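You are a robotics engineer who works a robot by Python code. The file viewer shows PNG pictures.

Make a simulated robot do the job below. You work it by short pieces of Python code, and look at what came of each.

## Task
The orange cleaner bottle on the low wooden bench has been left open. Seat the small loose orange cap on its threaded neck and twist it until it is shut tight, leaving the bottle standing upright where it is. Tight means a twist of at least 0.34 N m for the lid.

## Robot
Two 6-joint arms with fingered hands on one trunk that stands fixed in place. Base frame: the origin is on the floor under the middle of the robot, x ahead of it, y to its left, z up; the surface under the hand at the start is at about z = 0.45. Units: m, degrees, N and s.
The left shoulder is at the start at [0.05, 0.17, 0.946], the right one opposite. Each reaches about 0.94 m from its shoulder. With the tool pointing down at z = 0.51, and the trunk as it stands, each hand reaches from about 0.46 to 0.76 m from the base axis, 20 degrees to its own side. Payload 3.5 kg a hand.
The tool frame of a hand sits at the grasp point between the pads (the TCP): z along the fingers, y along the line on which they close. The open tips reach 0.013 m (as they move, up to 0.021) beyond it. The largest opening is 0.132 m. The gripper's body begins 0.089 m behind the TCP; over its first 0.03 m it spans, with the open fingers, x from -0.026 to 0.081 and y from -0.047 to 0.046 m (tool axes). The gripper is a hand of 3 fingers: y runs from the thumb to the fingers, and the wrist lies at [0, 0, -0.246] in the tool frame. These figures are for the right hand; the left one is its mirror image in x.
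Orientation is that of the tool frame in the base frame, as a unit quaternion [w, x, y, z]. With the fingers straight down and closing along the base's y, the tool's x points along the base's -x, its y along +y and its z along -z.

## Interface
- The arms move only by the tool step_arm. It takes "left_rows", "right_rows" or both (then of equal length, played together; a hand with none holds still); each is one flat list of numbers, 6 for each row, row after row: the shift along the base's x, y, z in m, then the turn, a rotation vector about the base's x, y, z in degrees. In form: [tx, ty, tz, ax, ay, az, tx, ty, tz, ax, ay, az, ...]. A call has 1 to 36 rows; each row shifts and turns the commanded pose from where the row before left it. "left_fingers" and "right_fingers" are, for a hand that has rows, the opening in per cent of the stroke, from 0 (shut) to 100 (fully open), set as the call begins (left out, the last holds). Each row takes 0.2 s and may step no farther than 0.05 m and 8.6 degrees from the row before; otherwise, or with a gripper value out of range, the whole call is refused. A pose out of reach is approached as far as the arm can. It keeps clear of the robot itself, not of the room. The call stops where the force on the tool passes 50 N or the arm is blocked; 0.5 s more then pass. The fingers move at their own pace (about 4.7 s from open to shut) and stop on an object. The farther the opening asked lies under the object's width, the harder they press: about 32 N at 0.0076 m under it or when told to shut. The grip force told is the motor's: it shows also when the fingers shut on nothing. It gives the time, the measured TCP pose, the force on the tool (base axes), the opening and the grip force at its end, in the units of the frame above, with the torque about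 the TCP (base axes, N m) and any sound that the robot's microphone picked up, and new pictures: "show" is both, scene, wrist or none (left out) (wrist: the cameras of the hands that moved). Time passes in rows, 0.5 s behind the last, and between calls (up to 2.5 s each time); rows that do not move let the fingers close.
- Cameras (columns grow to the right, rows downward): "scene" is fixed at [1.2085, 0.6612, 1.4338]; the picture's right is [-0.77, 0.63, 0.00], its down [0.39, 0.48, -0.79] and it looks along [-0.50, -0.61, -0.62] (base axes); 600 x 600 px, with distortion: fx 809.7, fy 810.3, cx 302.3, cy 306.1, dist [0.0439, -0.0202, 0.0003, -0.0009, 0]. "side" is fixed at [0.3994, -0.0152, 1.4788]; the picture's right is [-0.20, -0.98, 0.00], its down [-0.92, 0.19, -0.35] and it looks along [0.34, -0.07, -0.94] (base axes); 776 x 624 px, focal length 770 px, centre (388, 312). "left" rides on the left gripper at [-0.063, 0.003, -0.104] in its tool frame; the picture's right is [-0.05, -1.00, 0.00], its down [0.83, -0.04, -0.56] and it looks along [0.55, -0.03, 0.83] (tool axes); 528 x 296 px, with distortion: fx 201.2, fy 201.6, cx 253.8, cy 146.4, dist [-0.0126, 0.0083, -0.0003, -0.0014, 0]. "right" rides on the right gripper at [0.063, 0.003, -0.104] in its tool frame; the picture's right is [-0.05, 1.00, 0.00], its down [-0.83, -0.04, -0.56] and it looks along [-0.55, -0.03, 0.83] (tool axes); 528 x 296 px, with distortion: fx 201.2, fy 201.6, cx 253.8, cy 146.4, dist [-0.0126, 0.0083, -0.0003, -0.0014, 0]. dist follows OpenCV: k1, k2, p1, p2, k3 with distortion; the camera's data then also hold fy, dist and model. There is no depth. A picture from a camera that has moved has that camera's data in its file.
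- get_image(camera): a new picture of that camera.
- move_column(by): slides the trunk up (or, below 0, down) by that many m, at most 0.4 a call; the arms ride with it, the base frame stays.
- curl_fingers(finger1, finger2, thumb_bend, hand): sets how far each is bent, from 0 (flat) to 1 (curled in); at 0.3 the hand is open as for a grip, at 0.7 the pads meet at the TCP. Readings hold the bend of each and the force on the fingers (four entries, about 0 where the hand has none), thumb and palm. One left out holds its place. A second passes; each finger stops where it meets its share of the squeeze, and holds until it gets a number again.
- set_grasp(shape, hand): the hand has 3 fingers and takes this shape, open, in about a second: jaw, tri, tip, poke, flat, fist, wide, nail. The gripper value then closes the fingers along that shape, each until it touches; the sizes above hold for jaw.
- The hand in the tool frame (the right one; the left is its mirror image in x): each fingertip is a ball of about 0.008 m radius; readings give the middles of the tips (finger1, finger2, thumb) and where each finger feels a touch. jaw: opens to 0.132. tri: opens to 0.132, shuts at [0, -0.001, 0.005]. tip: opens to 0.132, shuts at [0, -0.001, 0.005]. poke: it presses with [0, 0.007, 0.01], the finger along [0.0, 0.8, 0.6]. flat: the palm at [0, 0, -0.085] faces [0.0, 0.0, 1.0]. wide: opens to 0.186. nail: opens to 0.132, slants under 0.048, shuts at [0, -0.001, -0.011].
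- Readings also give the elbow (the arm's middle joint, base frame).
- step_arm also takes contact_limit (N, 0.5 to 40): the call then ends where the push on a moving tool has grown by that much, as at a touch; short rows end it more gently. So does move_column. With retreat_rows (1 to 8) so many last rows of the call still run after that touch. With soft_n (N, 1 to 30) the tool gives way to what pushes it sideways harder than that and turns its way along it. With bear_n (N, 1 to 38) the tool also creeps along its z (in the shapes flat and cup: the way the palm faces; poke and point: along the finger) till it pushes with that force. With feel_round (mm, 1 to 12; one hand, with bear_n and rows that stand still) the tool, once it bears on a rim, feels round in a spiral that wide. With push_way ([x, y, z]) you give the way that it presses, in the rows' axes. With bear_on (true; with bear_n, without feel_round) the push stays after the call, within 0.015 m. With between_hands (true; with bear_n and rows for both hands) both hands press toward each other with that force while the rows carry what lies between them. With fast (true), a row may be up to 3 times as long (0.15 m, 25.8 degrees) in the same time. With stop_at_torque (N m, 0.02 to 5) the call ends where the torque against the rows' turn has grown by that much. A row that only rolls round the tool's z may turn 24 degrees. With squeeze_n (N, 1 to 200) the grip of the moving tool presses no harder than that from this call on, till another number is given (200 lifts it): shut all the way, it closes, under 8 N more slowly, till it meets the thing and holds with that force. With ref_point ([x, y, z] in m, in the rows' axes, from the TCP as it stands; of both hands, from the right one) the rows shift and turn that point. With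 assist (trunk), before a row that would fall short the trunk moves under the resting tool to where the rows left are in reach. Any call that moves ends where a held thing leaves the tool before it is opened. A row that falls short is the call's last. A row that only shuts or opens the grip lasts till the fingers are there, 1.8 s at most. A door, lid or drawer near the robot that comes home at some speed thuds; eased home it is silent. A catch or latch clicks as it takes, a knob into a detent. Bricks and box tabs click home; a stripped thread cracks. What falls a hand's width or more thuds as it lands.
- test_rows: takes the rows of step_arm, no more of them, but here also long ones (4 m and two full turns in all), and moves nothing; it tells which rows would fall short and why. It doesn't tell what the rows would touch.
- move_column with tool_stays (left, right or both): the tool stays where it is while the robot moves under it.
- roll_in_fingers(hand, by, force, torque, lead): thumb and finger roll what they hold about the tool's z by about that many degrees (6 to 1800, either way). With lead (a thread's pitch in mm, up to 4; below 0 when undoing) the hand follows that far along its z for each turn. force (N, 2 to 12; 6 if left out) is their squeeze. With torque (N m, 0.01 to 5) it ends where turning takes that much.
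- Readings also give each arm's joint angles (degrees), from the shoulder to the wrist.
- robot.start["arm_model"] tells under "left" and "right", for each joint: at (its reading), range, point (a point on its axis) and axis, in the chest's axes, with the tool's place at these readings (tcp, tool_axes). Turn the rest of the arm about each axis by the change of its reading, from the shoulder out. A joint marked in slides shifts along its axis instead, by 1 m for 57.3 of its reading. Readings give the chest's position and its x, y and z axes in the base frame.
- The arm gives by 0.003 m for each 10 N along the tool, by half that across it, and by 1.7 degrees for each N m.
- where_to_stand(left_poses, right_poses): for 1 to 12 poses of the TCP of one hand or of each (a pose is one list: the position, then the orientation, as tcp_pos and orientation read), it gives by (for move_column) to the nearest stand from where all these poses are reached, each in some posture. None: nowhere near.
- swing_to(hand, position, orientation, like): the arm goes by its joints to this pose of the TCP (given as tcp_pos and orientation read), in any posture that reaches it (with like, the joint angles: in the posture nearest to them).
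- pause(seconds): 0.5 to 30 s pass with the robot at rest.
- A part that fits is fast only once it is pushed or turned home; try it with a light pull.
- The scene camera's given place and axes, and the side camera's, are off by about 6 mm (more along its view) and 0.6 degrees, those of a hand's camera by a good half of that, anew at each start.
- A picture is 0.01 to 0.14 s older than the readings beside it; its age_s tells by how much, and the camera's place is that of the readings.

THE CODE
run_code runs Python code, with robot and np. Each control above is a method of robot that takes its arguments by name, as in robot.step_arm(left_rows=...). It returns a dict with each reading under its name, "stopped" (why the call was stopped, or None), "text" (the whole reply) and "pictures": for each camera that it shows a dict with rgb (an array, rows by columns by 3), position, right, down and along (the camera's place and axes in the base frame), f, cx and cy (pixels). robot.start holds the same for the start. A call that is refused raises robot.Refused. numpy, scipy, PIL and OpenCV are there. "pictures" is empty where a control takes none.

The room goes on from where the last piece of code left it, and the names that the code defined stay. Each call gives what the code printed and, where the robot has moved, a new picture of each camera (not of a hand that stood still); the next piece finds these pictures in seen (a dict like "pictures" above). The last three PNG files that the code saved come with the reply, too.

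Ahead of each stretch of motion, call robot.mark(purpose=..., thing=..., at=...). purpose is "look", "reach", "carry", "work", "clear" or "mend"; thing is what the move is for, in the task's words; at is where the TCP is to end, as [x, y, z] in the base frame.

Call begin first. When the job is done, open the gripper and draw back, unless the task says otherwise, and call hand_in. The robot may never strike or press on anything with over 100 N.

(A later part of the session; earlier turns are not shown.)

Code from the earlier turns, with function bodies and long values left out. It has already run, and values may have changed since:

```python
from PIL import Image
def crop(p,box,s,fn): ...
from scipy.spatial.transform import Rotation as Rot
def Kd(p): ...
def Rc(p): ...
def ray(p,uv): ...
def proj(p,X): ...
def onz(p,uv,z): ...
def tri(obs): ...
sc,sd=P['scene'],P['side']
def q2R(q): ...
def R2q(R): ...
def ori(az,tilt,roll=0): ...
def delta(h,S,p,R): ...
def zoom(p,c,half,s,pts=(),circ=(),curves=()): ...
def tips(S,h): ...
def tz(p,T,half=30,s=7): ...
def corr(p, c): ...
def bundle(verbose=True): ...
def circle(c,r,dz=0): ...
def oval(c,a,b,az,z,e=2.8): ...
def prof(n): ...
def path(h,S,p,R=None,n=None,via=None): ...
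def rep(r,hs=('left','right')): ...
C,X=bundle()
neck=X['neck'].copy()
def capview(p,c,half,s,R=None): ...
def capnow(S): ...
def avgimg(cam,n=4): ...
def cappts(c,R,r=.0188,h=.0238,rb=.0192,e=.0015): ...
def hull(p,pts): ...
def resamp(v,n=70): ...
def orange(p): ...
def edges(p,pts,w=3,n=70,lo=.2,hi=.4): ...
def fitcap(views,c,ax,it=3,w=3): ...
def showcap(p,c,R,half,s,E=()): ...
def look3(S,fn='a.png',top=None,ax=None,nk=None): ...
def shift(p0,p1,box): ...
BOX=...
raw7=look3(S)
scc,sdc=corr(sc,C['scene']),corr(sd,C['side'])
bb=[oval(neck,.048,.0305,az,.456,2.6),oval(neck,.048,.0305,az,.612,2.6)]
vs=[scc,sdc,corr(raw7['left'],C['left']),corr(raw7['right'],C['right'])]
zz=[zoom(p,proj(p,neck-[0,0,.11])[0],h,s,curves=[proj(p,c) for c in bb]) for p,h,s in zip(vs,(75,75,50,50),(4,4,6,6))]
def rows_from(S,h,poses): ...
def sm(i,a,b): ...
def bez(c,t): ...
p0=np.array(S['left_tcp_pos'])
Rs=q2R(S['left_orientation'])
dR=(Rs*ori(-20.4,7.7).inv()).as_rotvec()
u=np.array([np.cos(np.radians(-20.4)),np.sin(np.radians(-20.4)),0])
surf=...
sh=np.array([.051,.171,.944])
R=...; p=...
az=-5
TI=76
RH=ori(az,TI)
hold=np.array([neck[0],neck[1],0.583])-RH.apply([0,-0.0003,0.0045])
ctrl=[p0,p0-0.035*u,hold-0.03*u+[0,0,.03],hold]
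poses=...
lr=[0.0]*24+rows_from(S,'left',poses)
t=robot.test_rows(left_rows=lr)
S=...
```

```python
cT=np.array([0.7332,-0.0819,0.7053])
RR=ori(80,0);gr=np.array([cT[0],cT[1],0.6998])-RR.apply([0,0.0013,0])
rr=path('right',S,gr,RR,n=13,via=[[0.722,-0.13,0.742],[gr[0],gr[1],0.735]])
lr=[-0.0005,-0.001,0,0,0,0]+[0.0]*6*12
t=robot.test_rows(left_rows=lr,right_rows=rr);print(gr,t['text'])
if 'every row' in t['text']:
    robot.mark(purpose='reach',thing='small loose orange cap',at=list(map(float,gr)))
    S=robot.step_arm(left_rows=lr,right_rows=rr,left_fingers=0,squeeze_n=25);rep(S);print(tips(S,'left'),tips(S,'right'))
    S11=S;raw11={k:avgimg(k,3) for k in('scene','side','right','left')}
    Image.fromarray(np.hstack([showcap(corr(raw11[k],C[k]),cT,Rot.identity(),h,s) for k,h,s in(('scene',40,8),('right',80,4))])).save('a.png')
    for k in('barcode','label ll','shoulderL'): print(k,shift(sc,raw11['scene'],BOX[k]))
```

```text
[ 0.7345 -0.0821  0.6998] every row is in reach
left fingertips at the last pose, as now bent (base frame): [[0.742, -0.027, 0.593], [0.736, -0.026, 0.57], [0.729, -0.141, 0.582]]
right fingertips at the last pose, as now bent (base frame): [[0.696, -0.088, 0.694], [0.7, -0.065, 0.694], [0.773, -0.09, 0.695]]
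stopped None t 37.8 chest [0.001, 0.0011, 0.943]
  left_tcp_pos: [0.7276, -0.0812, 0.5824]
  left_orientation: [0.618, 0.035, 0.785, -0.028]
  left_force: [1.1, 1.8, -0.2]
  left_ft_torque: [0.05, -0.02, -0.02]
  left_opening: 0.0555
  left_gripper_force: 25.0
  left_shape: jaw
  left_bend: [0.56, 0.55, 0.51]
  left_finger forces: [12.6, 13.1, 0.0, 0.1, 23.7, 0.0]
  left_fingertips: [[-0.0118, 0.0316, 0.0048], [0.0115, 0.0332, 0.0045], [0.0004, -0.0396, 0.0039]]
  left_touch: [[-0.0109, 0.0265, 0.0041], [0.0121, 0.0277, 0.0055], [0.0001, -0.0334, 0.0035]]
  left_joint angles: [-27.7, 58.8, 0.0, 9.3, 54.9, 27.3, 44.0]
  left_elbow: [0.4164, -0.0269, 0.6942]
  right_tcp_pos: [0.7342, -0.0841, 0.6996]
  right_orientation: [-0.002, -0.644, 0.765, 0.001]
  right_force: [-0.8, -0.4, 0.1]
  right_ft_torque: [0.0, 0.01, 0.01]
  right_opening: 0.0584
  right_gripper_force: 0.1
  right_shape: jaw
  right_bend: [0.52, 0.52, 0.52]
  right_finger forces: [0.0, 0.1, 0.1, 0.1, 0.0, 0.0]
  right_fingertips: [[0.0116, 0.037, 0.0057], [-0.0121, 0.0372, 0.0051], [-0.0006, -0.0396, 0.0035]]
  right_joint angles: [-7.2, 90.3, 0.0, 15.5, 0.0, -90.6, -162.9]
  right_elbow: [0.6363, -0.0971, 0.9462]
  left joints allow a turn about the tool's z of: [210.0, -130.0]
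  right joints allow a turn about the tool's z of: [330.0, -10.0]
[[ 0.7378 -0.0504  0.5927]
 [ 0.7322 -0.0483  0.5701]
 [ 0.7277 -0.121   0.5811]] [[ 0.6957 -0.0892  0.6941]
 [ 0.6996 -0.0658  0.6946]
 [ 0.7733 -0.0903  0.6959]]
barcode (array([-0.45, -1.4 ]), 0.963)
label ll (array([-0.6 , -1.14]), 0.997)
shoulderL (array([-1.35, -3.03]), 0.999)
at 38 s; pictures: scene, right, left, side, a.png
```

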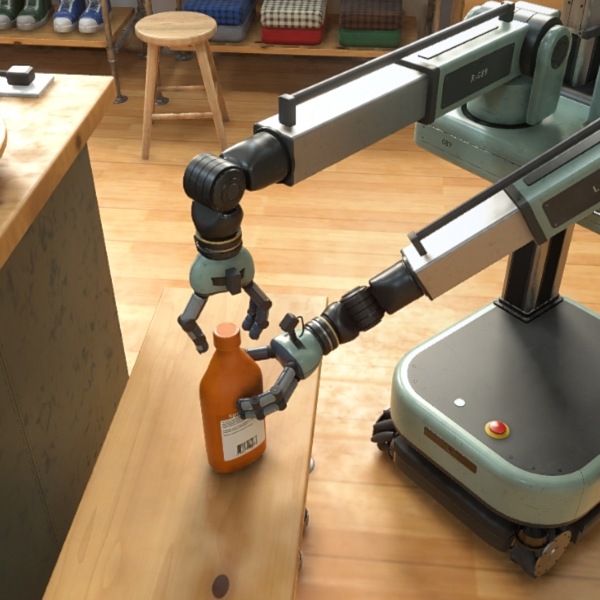

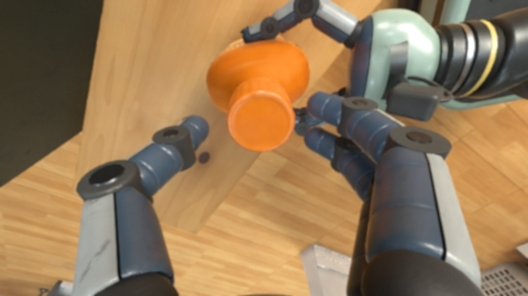

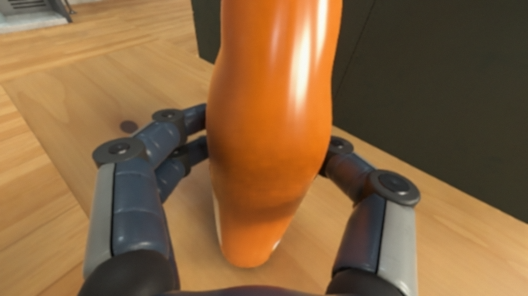

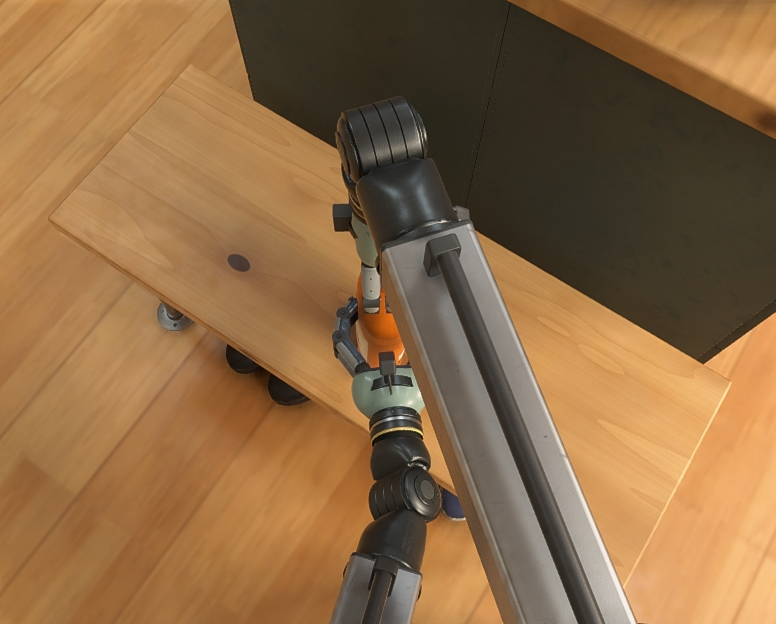

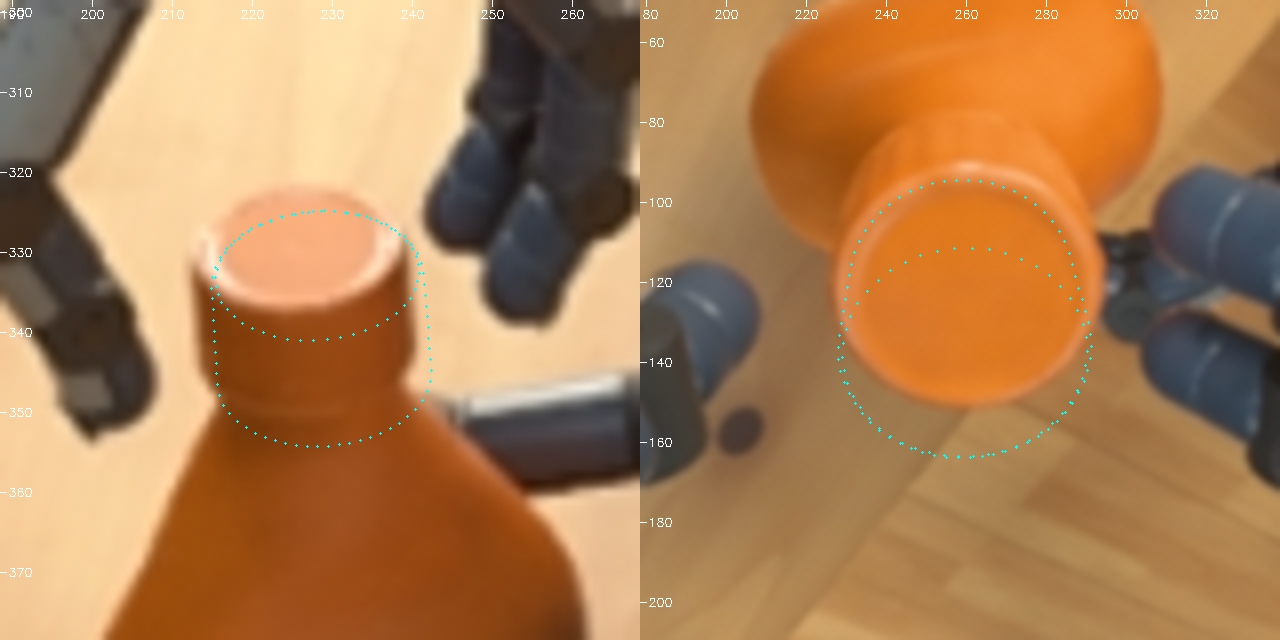

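```python
sp=corr(raw11['scene'],C['scene']);d=onz(sp,proj(sp,cT)[0]+[-2.5,-3.3],cT[2]+.0007)-cT;print(d)
dl=-d*0.52;dl[2]=-0.0009
robot.mark(purpose='mend',thing='orange cleaner bottle',at=list(map(float,np.array(S['left_tcp_pos'])+dl)))
lr=[float(v) for v in list(dl/3)+[0,0,0]]*3
rr=[0,0.0004,0,0,0,0]*3
S=robot.step_arm(left_rows=lr,right_rows=rr);rep(S)
def chk(S,fn='a.png'):
    raw={k:avgimg(k,3) for k in('scene','right')}
    Image.fromarray(np.hstack([showcap(corr(raw[k],C[k]),cT,Rot.identity(),h,s) for k,h,s in(('scene',40,8),('right',80,4))])).save(fn)
    for k in('label ll','shoulderL'):
        try: print(k,shift(sc,raw['scene'],BOX[k]))
        except Exception as e: print(k,'n/a')
    return raw
raw12=chk(S);S12=S
```

```text
[-0.0011 -0.0076  0.0007]
stopped None t 38.8 chest [0.0009, 0.0011, 0.943]
  left_tcp_pos: [0.7298, -0.0788, 0.5816]
  left_orientation: [0.617, 0.033, 0.786, -0.031]
  left_force: [0.5, 0.8, 1.1]
  left_ft_torque: [-0.2, 0.0, -0.01]
  left_opening: 0.0553
  left_gripper_force: 24.9
  left_shape: jaw
  left_bend: [0.56, 0.55, 0.51]
  left_finger forces: [12.1, 12.5, 0.1, 0.0, 24.6, 0.0]
  left_fingertips: [[-0.0118, 0.0316, 0.0048], [0.0123, 0.0318, 0.0046], [0.0, -0.0399, 0.0041]]
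  left_touch: [[-0.0112, 0.0269, 0.0038], [0.0116, 0.0273, 0.0047], [0.0002, -0.0337, 0.0044]]
  left_joint angles: [-27.3, 58.7, 0.0, 9.3, 54.0, 26.9, 45.1]
  left_elbow: [0.4139, -0.018, 0.6919]
  right_tcp_pos: [0.7347, -0.0832, 0.6995]
  right_orientation: [-0.002, -0.644, 0.765, 0.001]
  right_force: [-0.1, 0.0, -0.3]
  right_ft_torque: [0.02, 0.0, 0.06]
  right_opening: 0.0584
  right_gripper_force: 0.0
  right_shape: jaw
  right_bend: [0.52, 0.52, 0.52]
  right_finger forces: [0.0, 0.0, 0.0, 0.0, 0.1, 0.0]
  right_fingertips: [[0.0116, 0.037, 0.0057], [-0.0121, 0.0372, 0.0051], [-0.0006, -0.0396, 0.0035]]
  right_joint angles: [-7.3, 90.2, 0.0, 15.5, 0.0, -90.5, -162.8]
  right_elbow: [0.6352, -0.0958, 0.946]
  left joints allow a turn about the tool's z of: [210.0, -130.0]
  right joints allow a turn about the tool's z of: [330.0, -10.0]
label ll (array([-0.32, -0.52]), 0.997)
shoulderL (array([-0.69, -1.52]), 0.999)
at 39 s; pictures: scene, left, side, a.png
```

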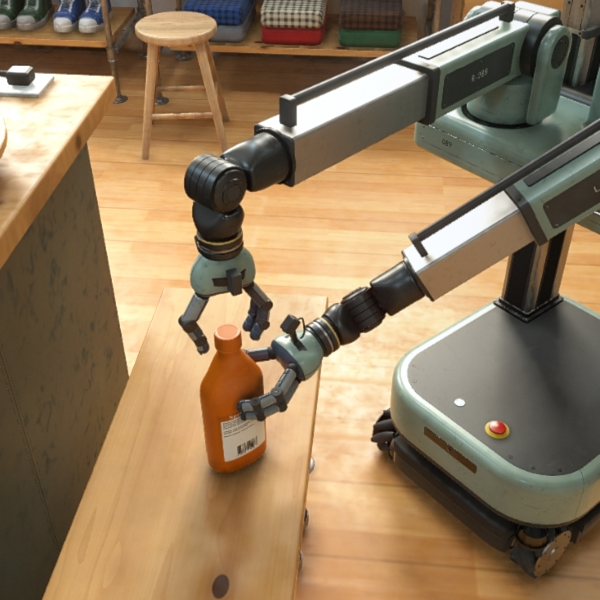

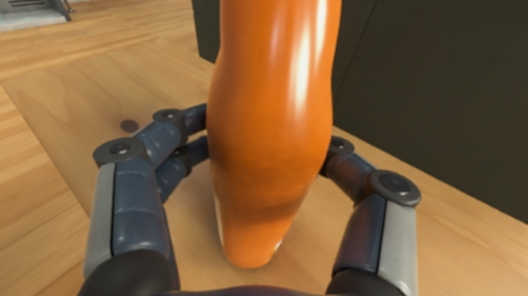

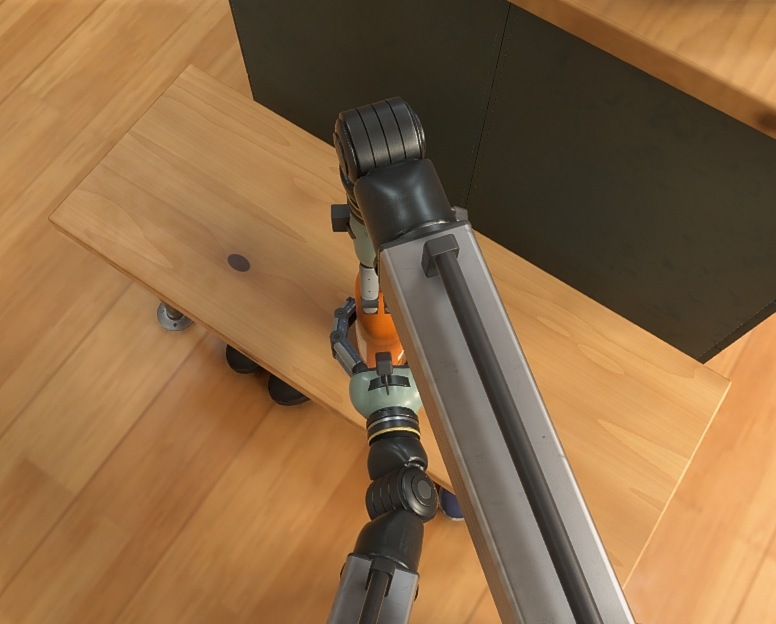

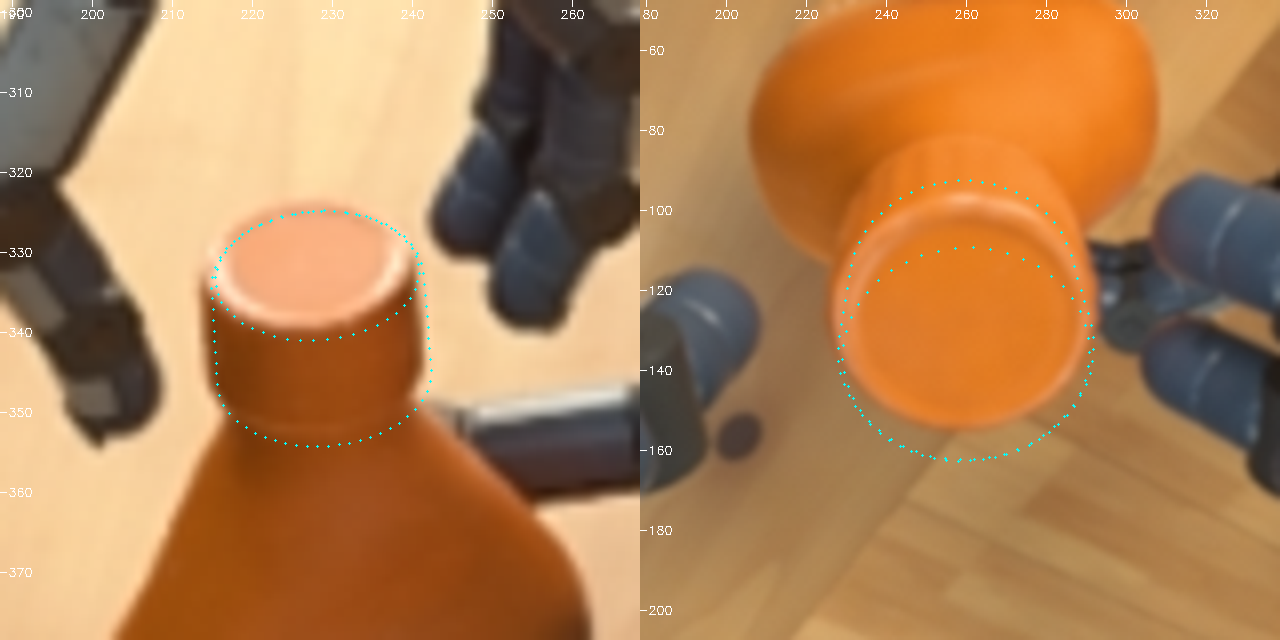

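```python
robot.mark(purpose='mend',thing='orange cleaner bottle',at=[0.730,-0.0765,0.581])
S=robot.step_arm(left_rows=[0.0001,0.0010,-0.0003,-0.6,0,0]*2);rep(S,('left',))
raw13=chk(S);S13=S
```

```text
stopped None t 39.6 chest [0.0011, 0.001, 0.943]
  left_tcp_pos: [0.7294, -0.0771, 0.582]
  left_orientation: [0.617, 0.027, 0.785, -0.037]
  left_force: [0.3, -1.5, 0.3]
  left_ft_torque: [-0.14, 0.02, 0.0]
  left_opening: 0.0553
  left_gripper_force: 24.9
  left_shape: jaw
  left_bend: [0.56, 0.56, 0.51]
  left_finger forces: [11.9, 12.3, 0.0, 0.0, 25.1, 0.1]
  left_fingertips: [[-0.0111, 0.0312, 0.0052], [0.0123, 0.0318, 0.0046], [0.0, -0.0399, 0.0041]]
  left_touch: [[-0.0112, 0.0258, 0.0041], [0.0115, 0.0264, 0.0048], [0.0001, -0.0355, 0.0042]]
  left_joint angles: [-26.9, 58.5, 0.0, 9.2, 52.6, 26.6, 47.3]
  left_elbow: [0.4125, -0.0133, 0.693]
  left joints allow a turn about the tool's z of: [220.0, -120.0]
label ll (array([0.14, 0.13]), 0.998)
shoulderL (array([ 0.5 , -0.04]), 0.999)
at 40 s; pictures: scene, left, side, a.png
```

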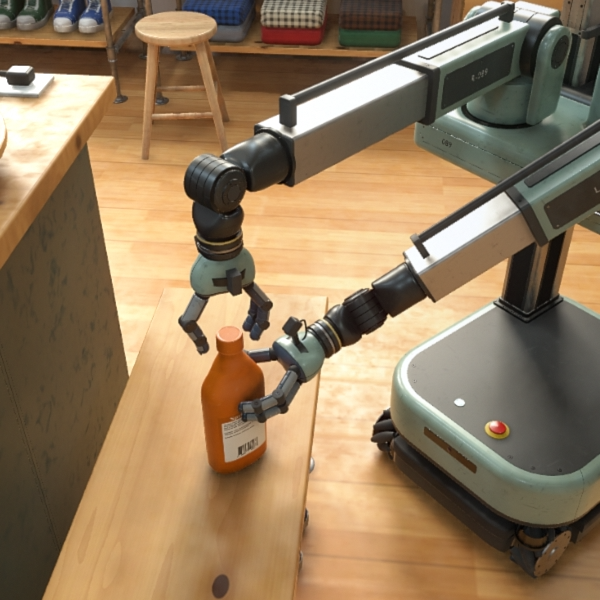

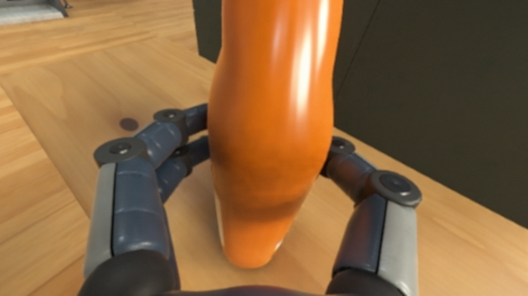

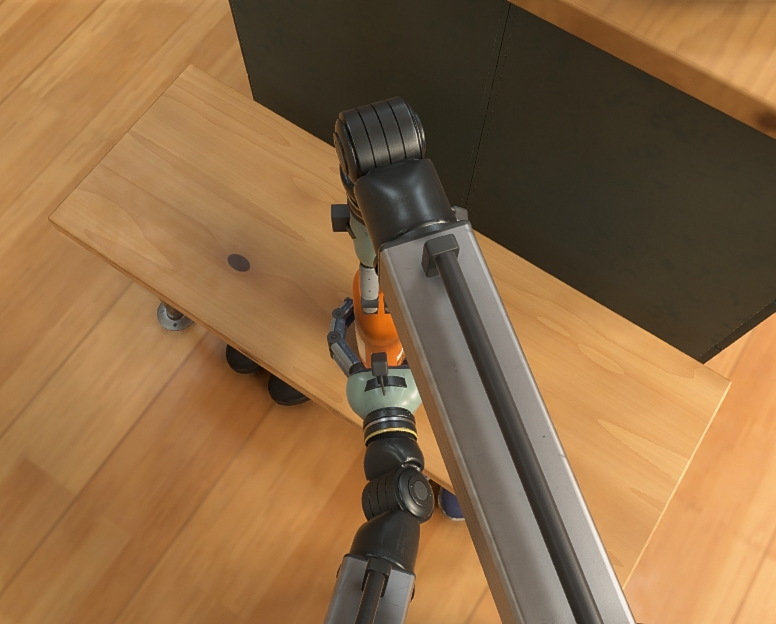

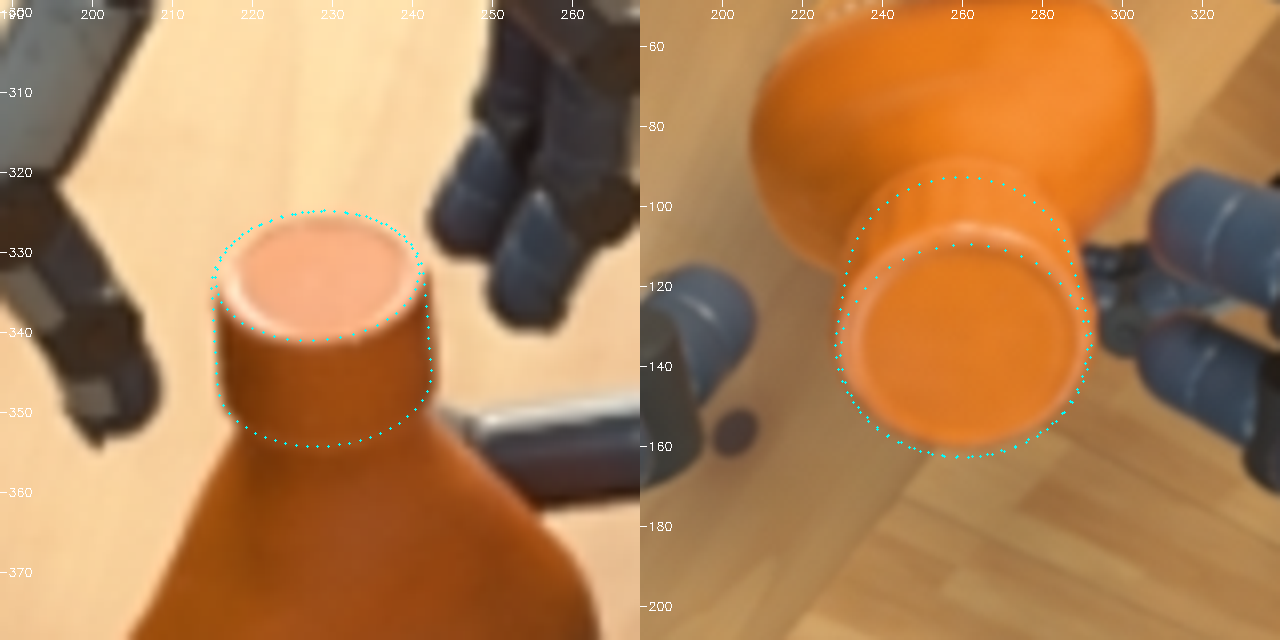

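```python
robot.mark(purpose='reach',thing='small loose orange cap',at=[0.734,-0.083,0.6995])
S=robot.step_arm(right_rows=[-0.0008,0.0002,0,0,0,0]+[0]*6*5,right_fingers=0,squeeze_n=15);rep(S)
raw14=chk(S);S14=S
```

```text
stopped None t 42.2 chest [0.0012, 0.001, 0.943]
  left_tcp_pos: [0.7291, -0.0769, 0.5821]
  left_orientation: [0.617, 0.027, 0.786, -0.037]
  left_force: [-0.9, -0.4, 0.0]
  left_mean force: [-0.61, -1.23, 0.11]
  left_ft_torque: [-0.14, 0.01, -0.02]
  left_opening: 0.0553
  left_gripper_force: 25.0
  left_shape: jaw
  left_bend: [0.56, 0.56, 0.51]
  left_finger forces: [11.8, 12.2, 0.1, 0.0, 25.2, 0.0]
  left_fingertips: [[-0.0111, 0.0312, 0.0052], [0.0123, 0.0318, 0.0046], [0.0, -0.0415, 0.0046]]
  left_touch: [[-0.0117, 0.0254, 0.0039], [0.0115, 0.027, 0.005], [0.0001, -0.0355, 0.0035]]
  left_joint angles: [-26.9, 58.5, 0.0, 9.2, 52.7, 26.6, 47.2]
  left_elbow: [0.4169, -0.0168, 0.6928]
  right_tcp_pos: [0.7333, -0.0825, 0.6987]
  right_orientation: [-0.002, -0.644, 0.765, 0.001]
  right_force: [0.8, -0.2, 0.2]
  right_mean force: [1.1, 0.06, -0.09]
  right_ft_torque: [0.0, 0.0, 0.04]
  right_opening: 0.0313
  right_gripper_force: 15.2
  right_shape: jaw
  right_bend: [0.61, 0.6, 0.61]
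  right_finger forces: [6.5, 6.8, 0.0, 0.0, 14.3, 0.0]
  right_fingertips: [[0.0124, 0.0239, 0.0045], [-0.0125, 0.0247, 0.0054], [0.0009, -0.0232, 0.0046]]
  right_touch: [[0.0099, 0.0184, 0.0055], [-0.0088, 0.0192, 0.0045], [-0.0001, -0.0184, 0.0044]]
  right_joint angles: [-7.4, 90.2, 0.0, 15.5, 0.0, -90.5, -162.8]
  right_elbow: [0.6374, -0.0959, 0.9445]
  right joints allow a turn about the tool's z of: [330.0, -10.0]
label ll (array([0.21, 0.04]), 0.996)
shoulderL (array([ 0.68, -0.01]), 0.999)
at 42 s; pictures: scene, right, side, a.png
```

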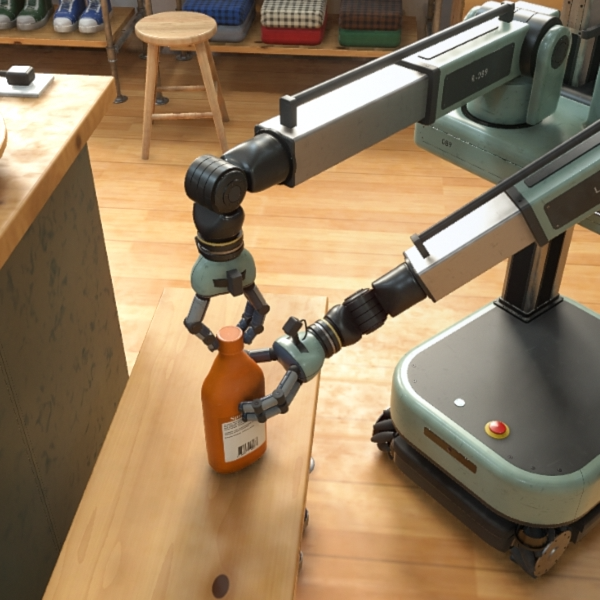

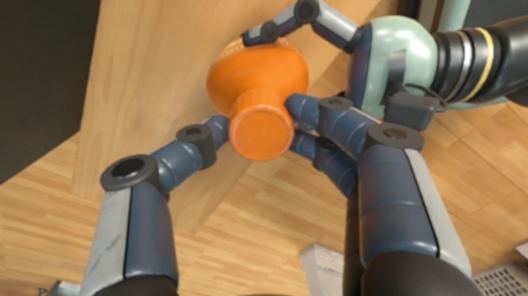

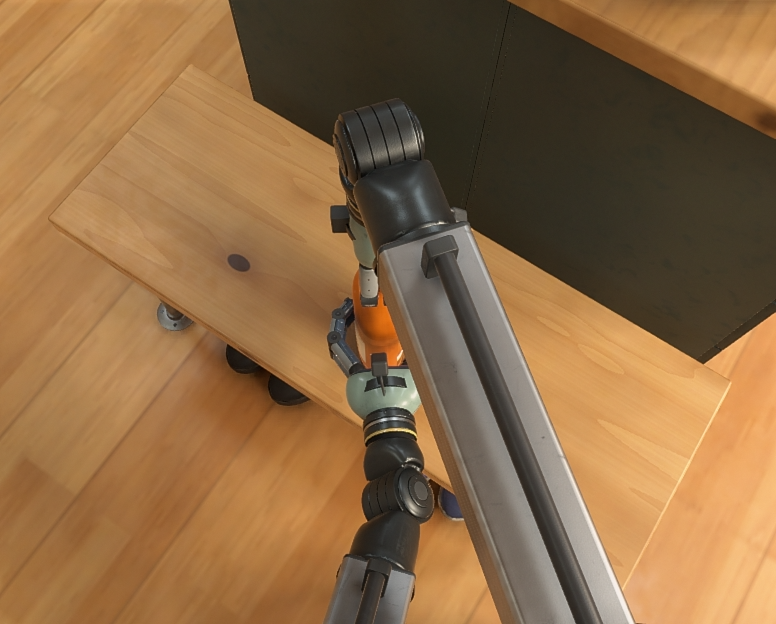

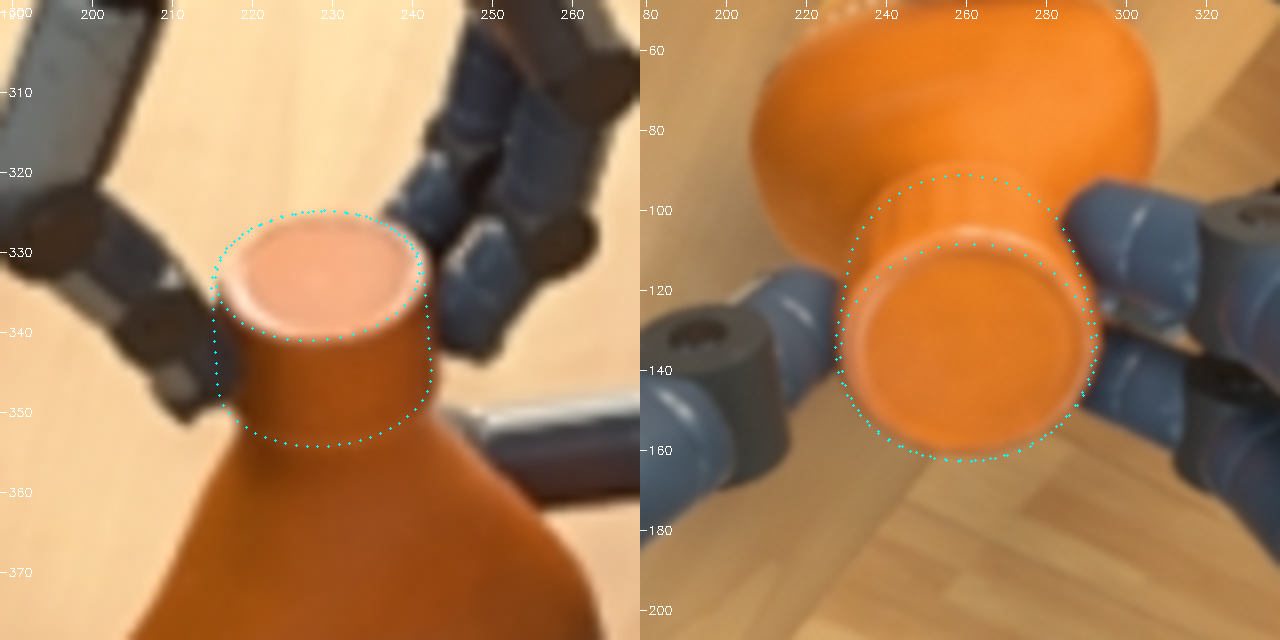

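```python
def refp(S): return [float(v) for v in q2R(S['right_orientation']).apply([0.0004,0.0018,0])]
robot.mark(purpose='work',thing='small loose orange cap',at=[0.731,-0.082,0.696])
rows=[0,0,0,0,0,0]+[0,0,0,0,0,-4]+[0,0,0,0,0,-8.5]*34
S=robot.step_arm(right_rows=rows,bear_n=4,stop_at_torque=0.2,ref_point=refp(S));rep(S)
raw15=chk(S);S15=S
```

```text
stopped stopped in row 34 (right hand): the torque grew by the amount asked; the commanded pose is now the measured one t 49.4 chest [0.0011, 0.0011, 0.9429]
  left_tcp_pos: [0.7289, -0.077, 0.5821]
  left_orientation: [0.617, 0.029, 0.786, -0.038]
  left_force: [-1.3, -0.3, -0.2]
  left_ft_torque: [-0.08, -0.01, 0.01]
  left_opening: 0.0553
  left_gripper_force: 24.9
  left_shape: jaw
  left_bend: [0.56, 0.56, 0.5]
  left_finger forces: [12.2, 12.4, 0.0, 0.0, 24.9, 0.0]
  left_fingertips: [[-0.0111, 0.0312, 0.0052], [0.0123, 0.0318, 0.0046], [0.0, -0.0415, 0.0046]]
  left_touch: [[-0.0111, 0.0265, 0.005], [0.0113, 0.0271, 0.0052], [-0.0003, -0.035, 0.0043]]
  left_joint angles: [-26.8, 58.5, 0.0, 9.1, 51.9, 26.3, 47.8]
  left_elbow: [0.4133, -0.0136, 0.6903]
  right_tcp_pos: [0.7325, -0.0794, 0.6948]
  right_orientation: [0.001, 0.999, 0.033, 0.002]
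  right_force: [1.1, 1.1, 0.0]
  right_ft_torque: [0.01, -0.01, -0.01]
  right_opening: 0.0314
  right_gripper_force: 14.9
  right_shape: jaw
  right_bend: [0.61, 0.6, 0.61]
  right_finger forces: [6.7, 7.1, 0.0, 0.1, 13.8, 0.0]
  right_fingertips: [[0.0124, 0.0239, 0.0045], [-0.0125, 0.0247, 0.0054], [0.0009, -0.0232, 0.0046]]
  right_touch: [[0.0091, 0.0184, 0.0048], [-0.0088, 0.0194, 0.0055], [0.0006, -0.0182, 0.0042]]
  right_joint angles: [-7.6, 89.9, 0.0, 15.3, -0.1, -89.6, 93.7]
  right_elbow: [0.6308, -0.0939, 0.9452]
  right joints allow a turn about the tool's z of: [70.0, -260.0]
  stopped in row 34 (right hand): the torque grew by the amount asked; the commanded pose is now the measured one
label ll (array([ 0.05, -0.15]), 0.996)
shoulderL (array([ 0.59, -0.41]), 0.999)
at 49 s; pictures: scene, right, side, a.png
```

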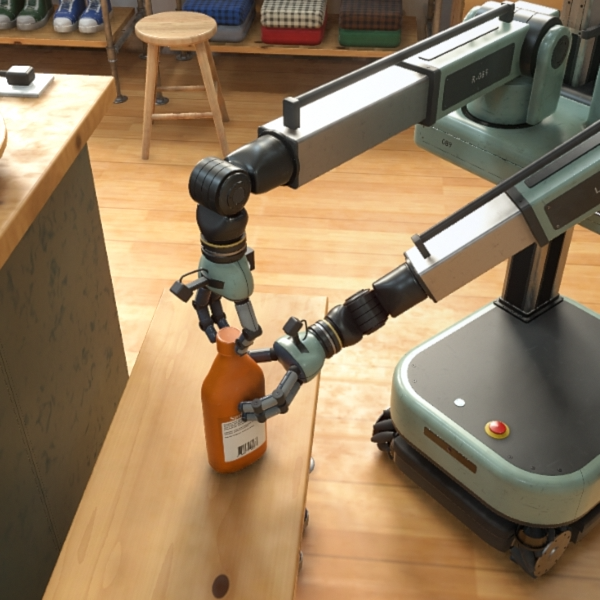

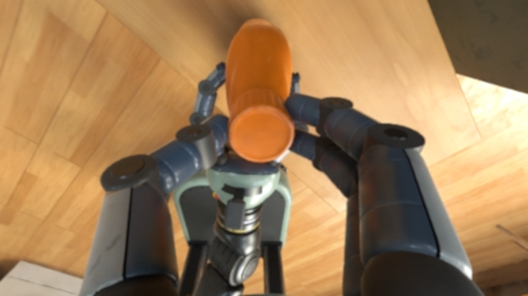

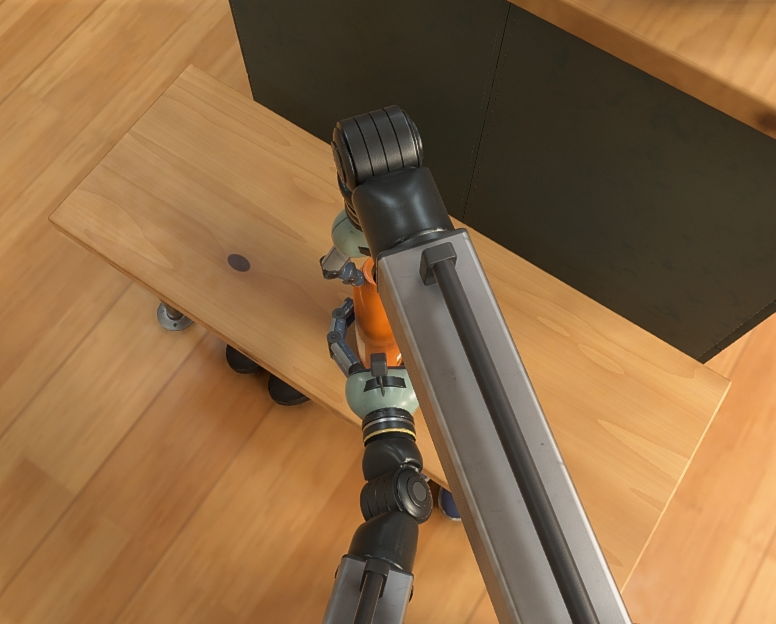

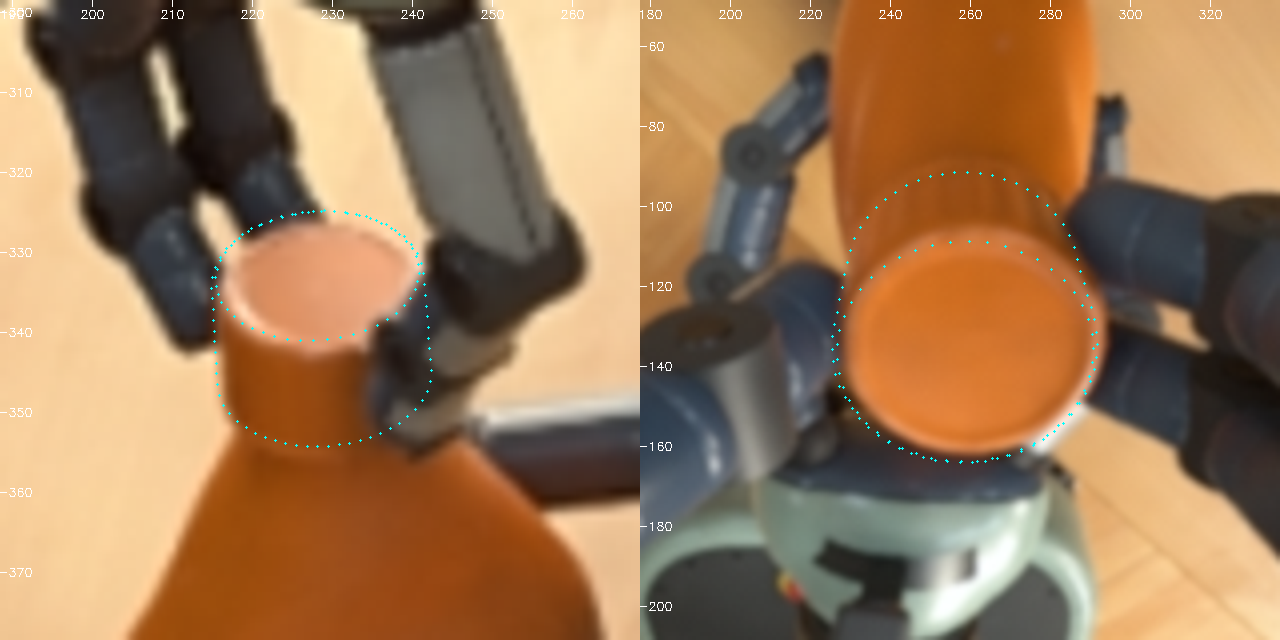

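```python
robot.mark(purpose='work',thing='small loose orange cap',at=list(map(float,S['right_tcp_pos'])))
rows=[0]*6*3+[0,0,0,0,0,-1.2]*30
S=robot.step_arm(right_rows=rows,right_fingers=0,squeeze_n=32,bear_n=3,stop_at_torque=0.45,ref_point=refp(S));rep(S)
raw16=chk(S);S16=S
```

```text
stopped stopped in row 10 (right hand): the torque grew by the amount asked; the commanded pose is now the measured one t 53.1 chest [0.0011, 0.001, 0.943]
  left_tcp_pos: [0.7289, -0.0778, 0.5817]
  left_orientation: [0.616, 0.037, 0.786, -0.045]
  left_force: [0.4, 0.2, -0.7]
  left_ft_torque: [-0.06, -0.03, -0.26]
  left_opening: 0.055
  left_gripper_force: 25.1
  left_shape: jaw
  left_bend: [0.56, 0.55, 0.5]
  left_finger forces: [12.5, 12.9, 0.1, 0.0, 25.0, 0.0]
  left_fingertips: [[-0.0111, 0.0312, 0.0052], [0.0123, 0.0318, 0.0046], [0.0005, -0.0401, 0.0039]]
  left_touch: [[-0.0111, 0.0263, 0.0056], [0.0119, 0.0266, 0.0054], [-0.0001, -0.0352, 0.0038]]
  left_joint angles: [-26.4, 58.5, 0.0, 9.1, 49.6, 25.3, 49.6]
  left_elbow: [0.4173, -0.008, 0.6936]
  right_tcp_pos: [0.7341, -0.081, 0.6946]
  right_orientation: [0.003, 1.0, -0.02, 0.002]
  right_force: [1.2, -1.1, 0.3]
  right_ft_torque: [-0.04, 0.04, 0.31]
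  right_opening: 0.0311
  right_gripper_force: 32.9
  right_shape: jaw
  right_bend: [0.61, 0.61, 0.61]
  right_finger forces: [18.1, 16.2, 0.0, 0.0, 32.3, 0.1]
  right_fingertips: [[0.0123, 0.0228, 0.0036], [-0.0125, 0.0247, 0.0054], [-0.0002, -0.0229, 0.0039]]
  right_touch: [[0.0085, 0.019, 0.004], [-0.0101, 0.0187, 0.0054], [-0.0003, -0.017, 0.0035]]
  right_joint angles: [-7.6, 89.9, 0.0, 15.3, -0.3, -89.6, 99.9]
  right_elbow: [0.6362, -0.0879, 0.9422]
  right joints allow a turn about the tool's z of: [70.0, -270.0]
  stopped in row 10 (right hand): the torque grew by the amount asked; the commanded pose is now the measured one
label ll (array([-1.34, -0.52]), 0.997)
shoulderL (array([-0.11, -0.56]), 0.999)
at 53 s; pictures: scene, right, side, a.png
```

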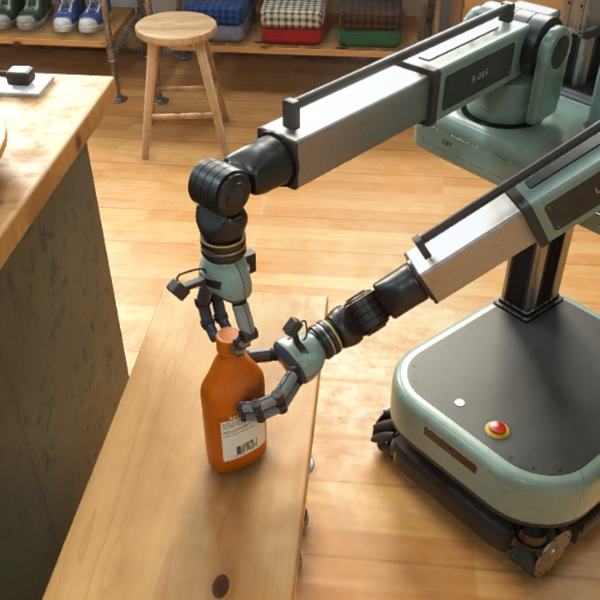

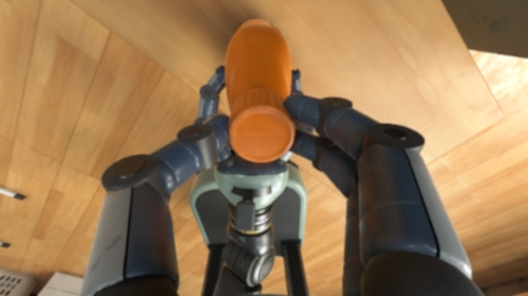

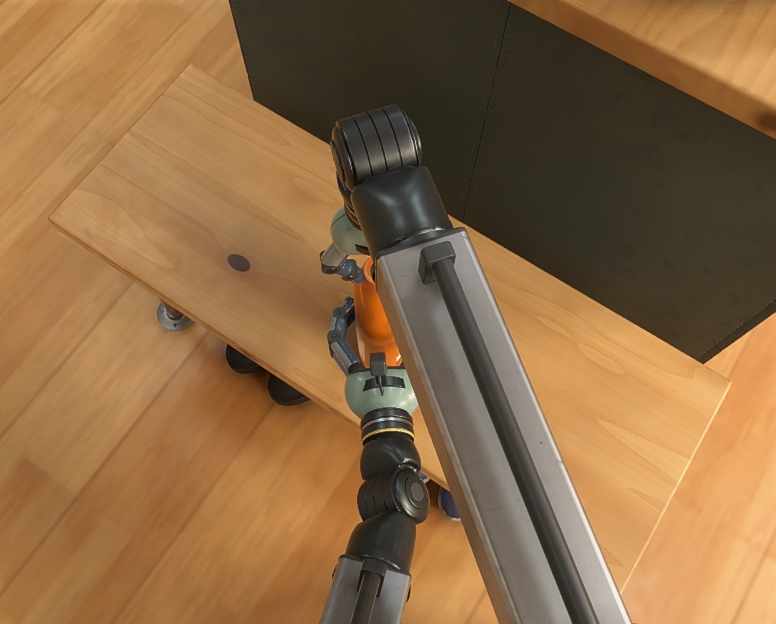

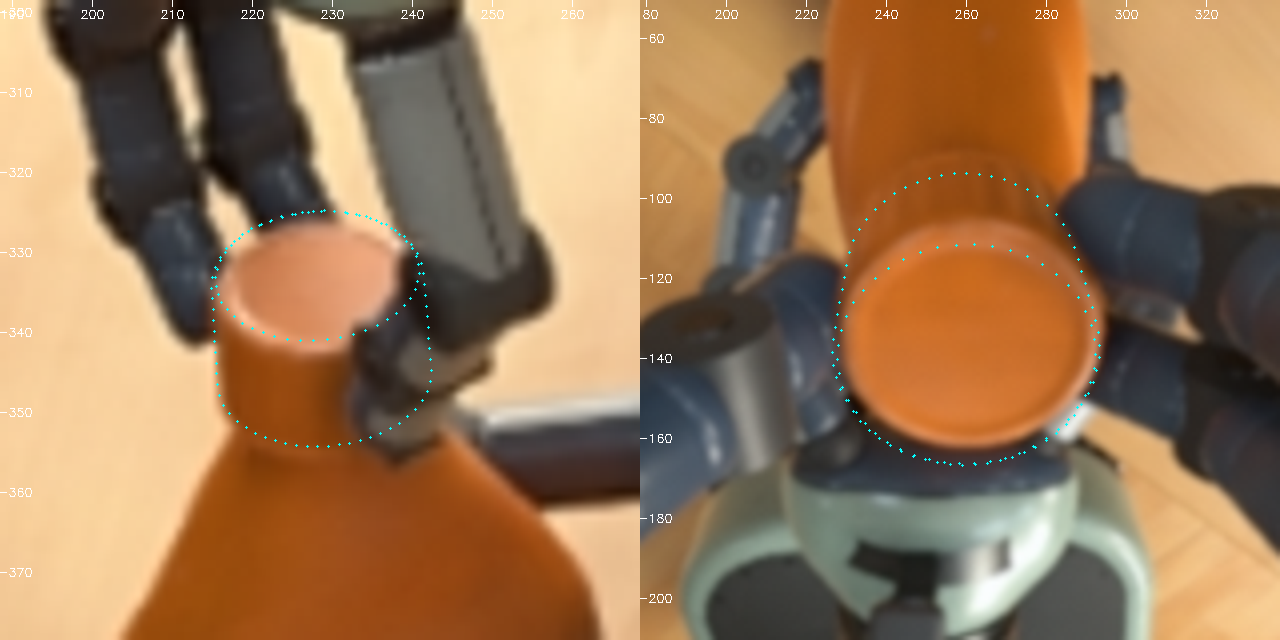

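```python
robot.mark(purpose='work',thing='small loose orange cap',at=list(map(float,S['right_tcp_pos'])))
S=robot.step_arm(right_rows=[0,0,0,0,0,-1.0]*2+[0]*6*2,ref_point=refp(S));rep(S)
```

```text
stopped None t 53.9 chest [0.001, 0.001, 0.943]
  left_tcp_pos: [0.7287, -0.0781, 0.5817]
  left_orientation: [0.616, 0.038, 0.786, -0.046]
  left_force: [-0.2, -0.6, -0.3]
  left_mean force: [-0.02, 0.83, -0.17]
  left_ft_torque: [-0.07, 0.01, -0.39]
  left_opening: 0.0547
  left_gripper_force: 25.0
  left_shape: jaw
  left_bend: [0.56, 0.55, 0.5]
  left_finger forces: [12.4, 13.1, 0.0, 0.0, 25.2, 0.0]
  left_fingertips: [[-0.0111, 0.0312, 0.0052], [0.0123, 0.0318, 0.0046], [-0.0007, -0.0398, 0.0031]]
  left_touch: [[-0.011, 0.0264, 0.0049], [0.0115, 0.0268, 0.0047], [-0.0004, -0.0351, 0.0042]]
  left_joint angles: [-26.4, 58.5, 0.0, 9.1, 49.3, 25.2, 49.8]
  left_elbow: [0.4173, -0.008, 0.6936]
  right_tcp_pos: [0.7341, -0.0811, 0.6946]
  right_orientation: [0.003, 0.999, -0.034, 0.001]
  right_force: [0.1, -0.6, -0.2]
  right_mean force: [0.35, -1.18, 0.32]
  right_ft_torque: [-0.01, 0.01, 0.4]
  right_opening: 0.0312
  right_gripper_force: 32.2
  right_shape: jaw
  right_bend: [0.61, 0.61, 0.61]
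  right_finger forces: [18.4, 16.6, 0.0, 0.1, 32.6, 0.1]
  right_fingertips: [[0.0123, 0.0228, 0.0036], [-0.0125, 0.0247, 0.0054], [-0.0002, -0.0229, 0.0039]]
  right_touch: [[0.0088, 0.0197, 0.0041], [-0.0098, 0.0191, 0.0053], [0.0005, -0.0169, 0.0036]]
  right_joint angles: [-7.6, 89.9, 0.0, 15.4, -0.4, -89.7, 101.6]
  right_elbow: [0.6362, -0.0879, 0.9422]
  right joints allow a turn about the tool's z of: [70.0, -270.0]
at 54 s; pictures: scene, side
```

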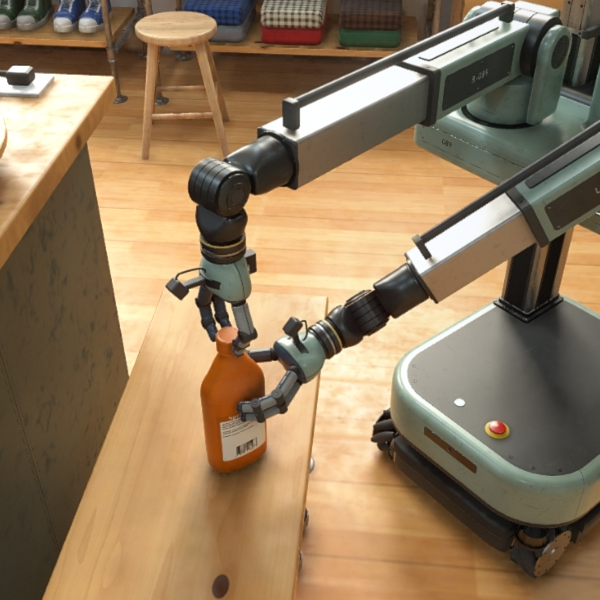

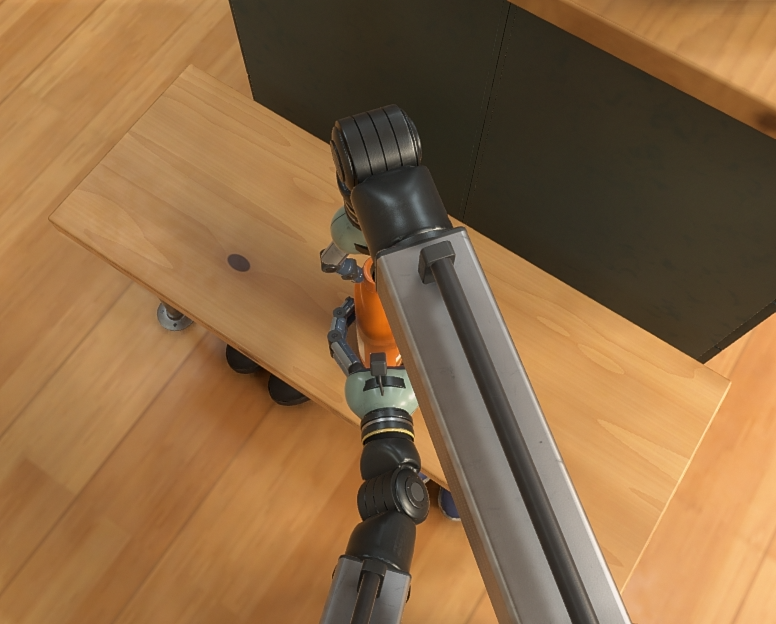

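```python
robot.mark(purpose='work',thing='small loose orange cap',at=list(map(float,S['right_tcp_pos'])))
S=robot.step_arm(right_rows=[0,0,0,0,0,-1.1]*2,ref_point=refp(S));rep(S)
```

```text
stopped None t 54.9 chest [0.0011, 0.0011, 0.943]
  left_tcp_pos: [0.7289, -0.0782, 0.5817]
  left_orientation: [0.616, 0.038, 0.786, -0.046]
  left_force: [0.0, 0.8, -0.2]
  left_ft_torque: [0.01, 0.01, -0.44]
  left_opening: 0.0547
  left_gripper_force: 24.7
  left_shape: jaw
  left_bend: [0.56, 0.55, 0.5]
  left_finger forces: [12.6, 13.3, 0.1, 0.0, 24.8, 0.1]
  left_fingertips: [[-0.0123, 0.0325, 0.0049], [0.0123, 0.0318, 0.0046], [-0.0007, -0.0398, 0.0031]]
  left_touch: [[-0.0109, 0.0255, 0.0049], [0.0116, 0.0271, 0.005], [0.0005, -0.0339, 0.0033]]
  left_joint angles: [-26.3, 58.5, 0.0, 9.1, 49.1, 25.1, 49.9]
  left_elbow: [0.4173, -0.008, 0.6936]
  right_tcp_pos: [0.7343, -0.0811, 0.6946]
  right_orientation: [0.003, 0.998, -0.055, 0.001]
  right_force: [-1.2, 0.1, -0.9]
  right_ft_torque: [0.0, 0.01, 0.47]
  right_opening: 0.0312
  right_gripper_force: 31.5
  right_shape: jaw
  right_bend: [0.61, 0.61, 0.61]
  right_finger forces: [18.2, 16.4, 0.0, 0.1, 33.3, 0.0]
  right_fingertips: [[0.0123, 0.0228, 0.0036], [-0.0125, 0.0247, 0.0054], [-0.0002, -0.0229, 0.0039]]
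  right_touch: [[0.0093, 0.0187, 0.004], [-0.0099, 0.0193, 0.0053], [0.0015, -0.0171, 0.0042]]
  right_joint angles: [-7.6, 89.9, 0.0, 15.4, -0.4, -89.8, 104.0]
  right_elbow: [0.6341, -0.0923, 0.9413]
  right joints allow a turn about the tool's z of: [60.0, -270.0]
at 55 s; pictures: scene, side
```

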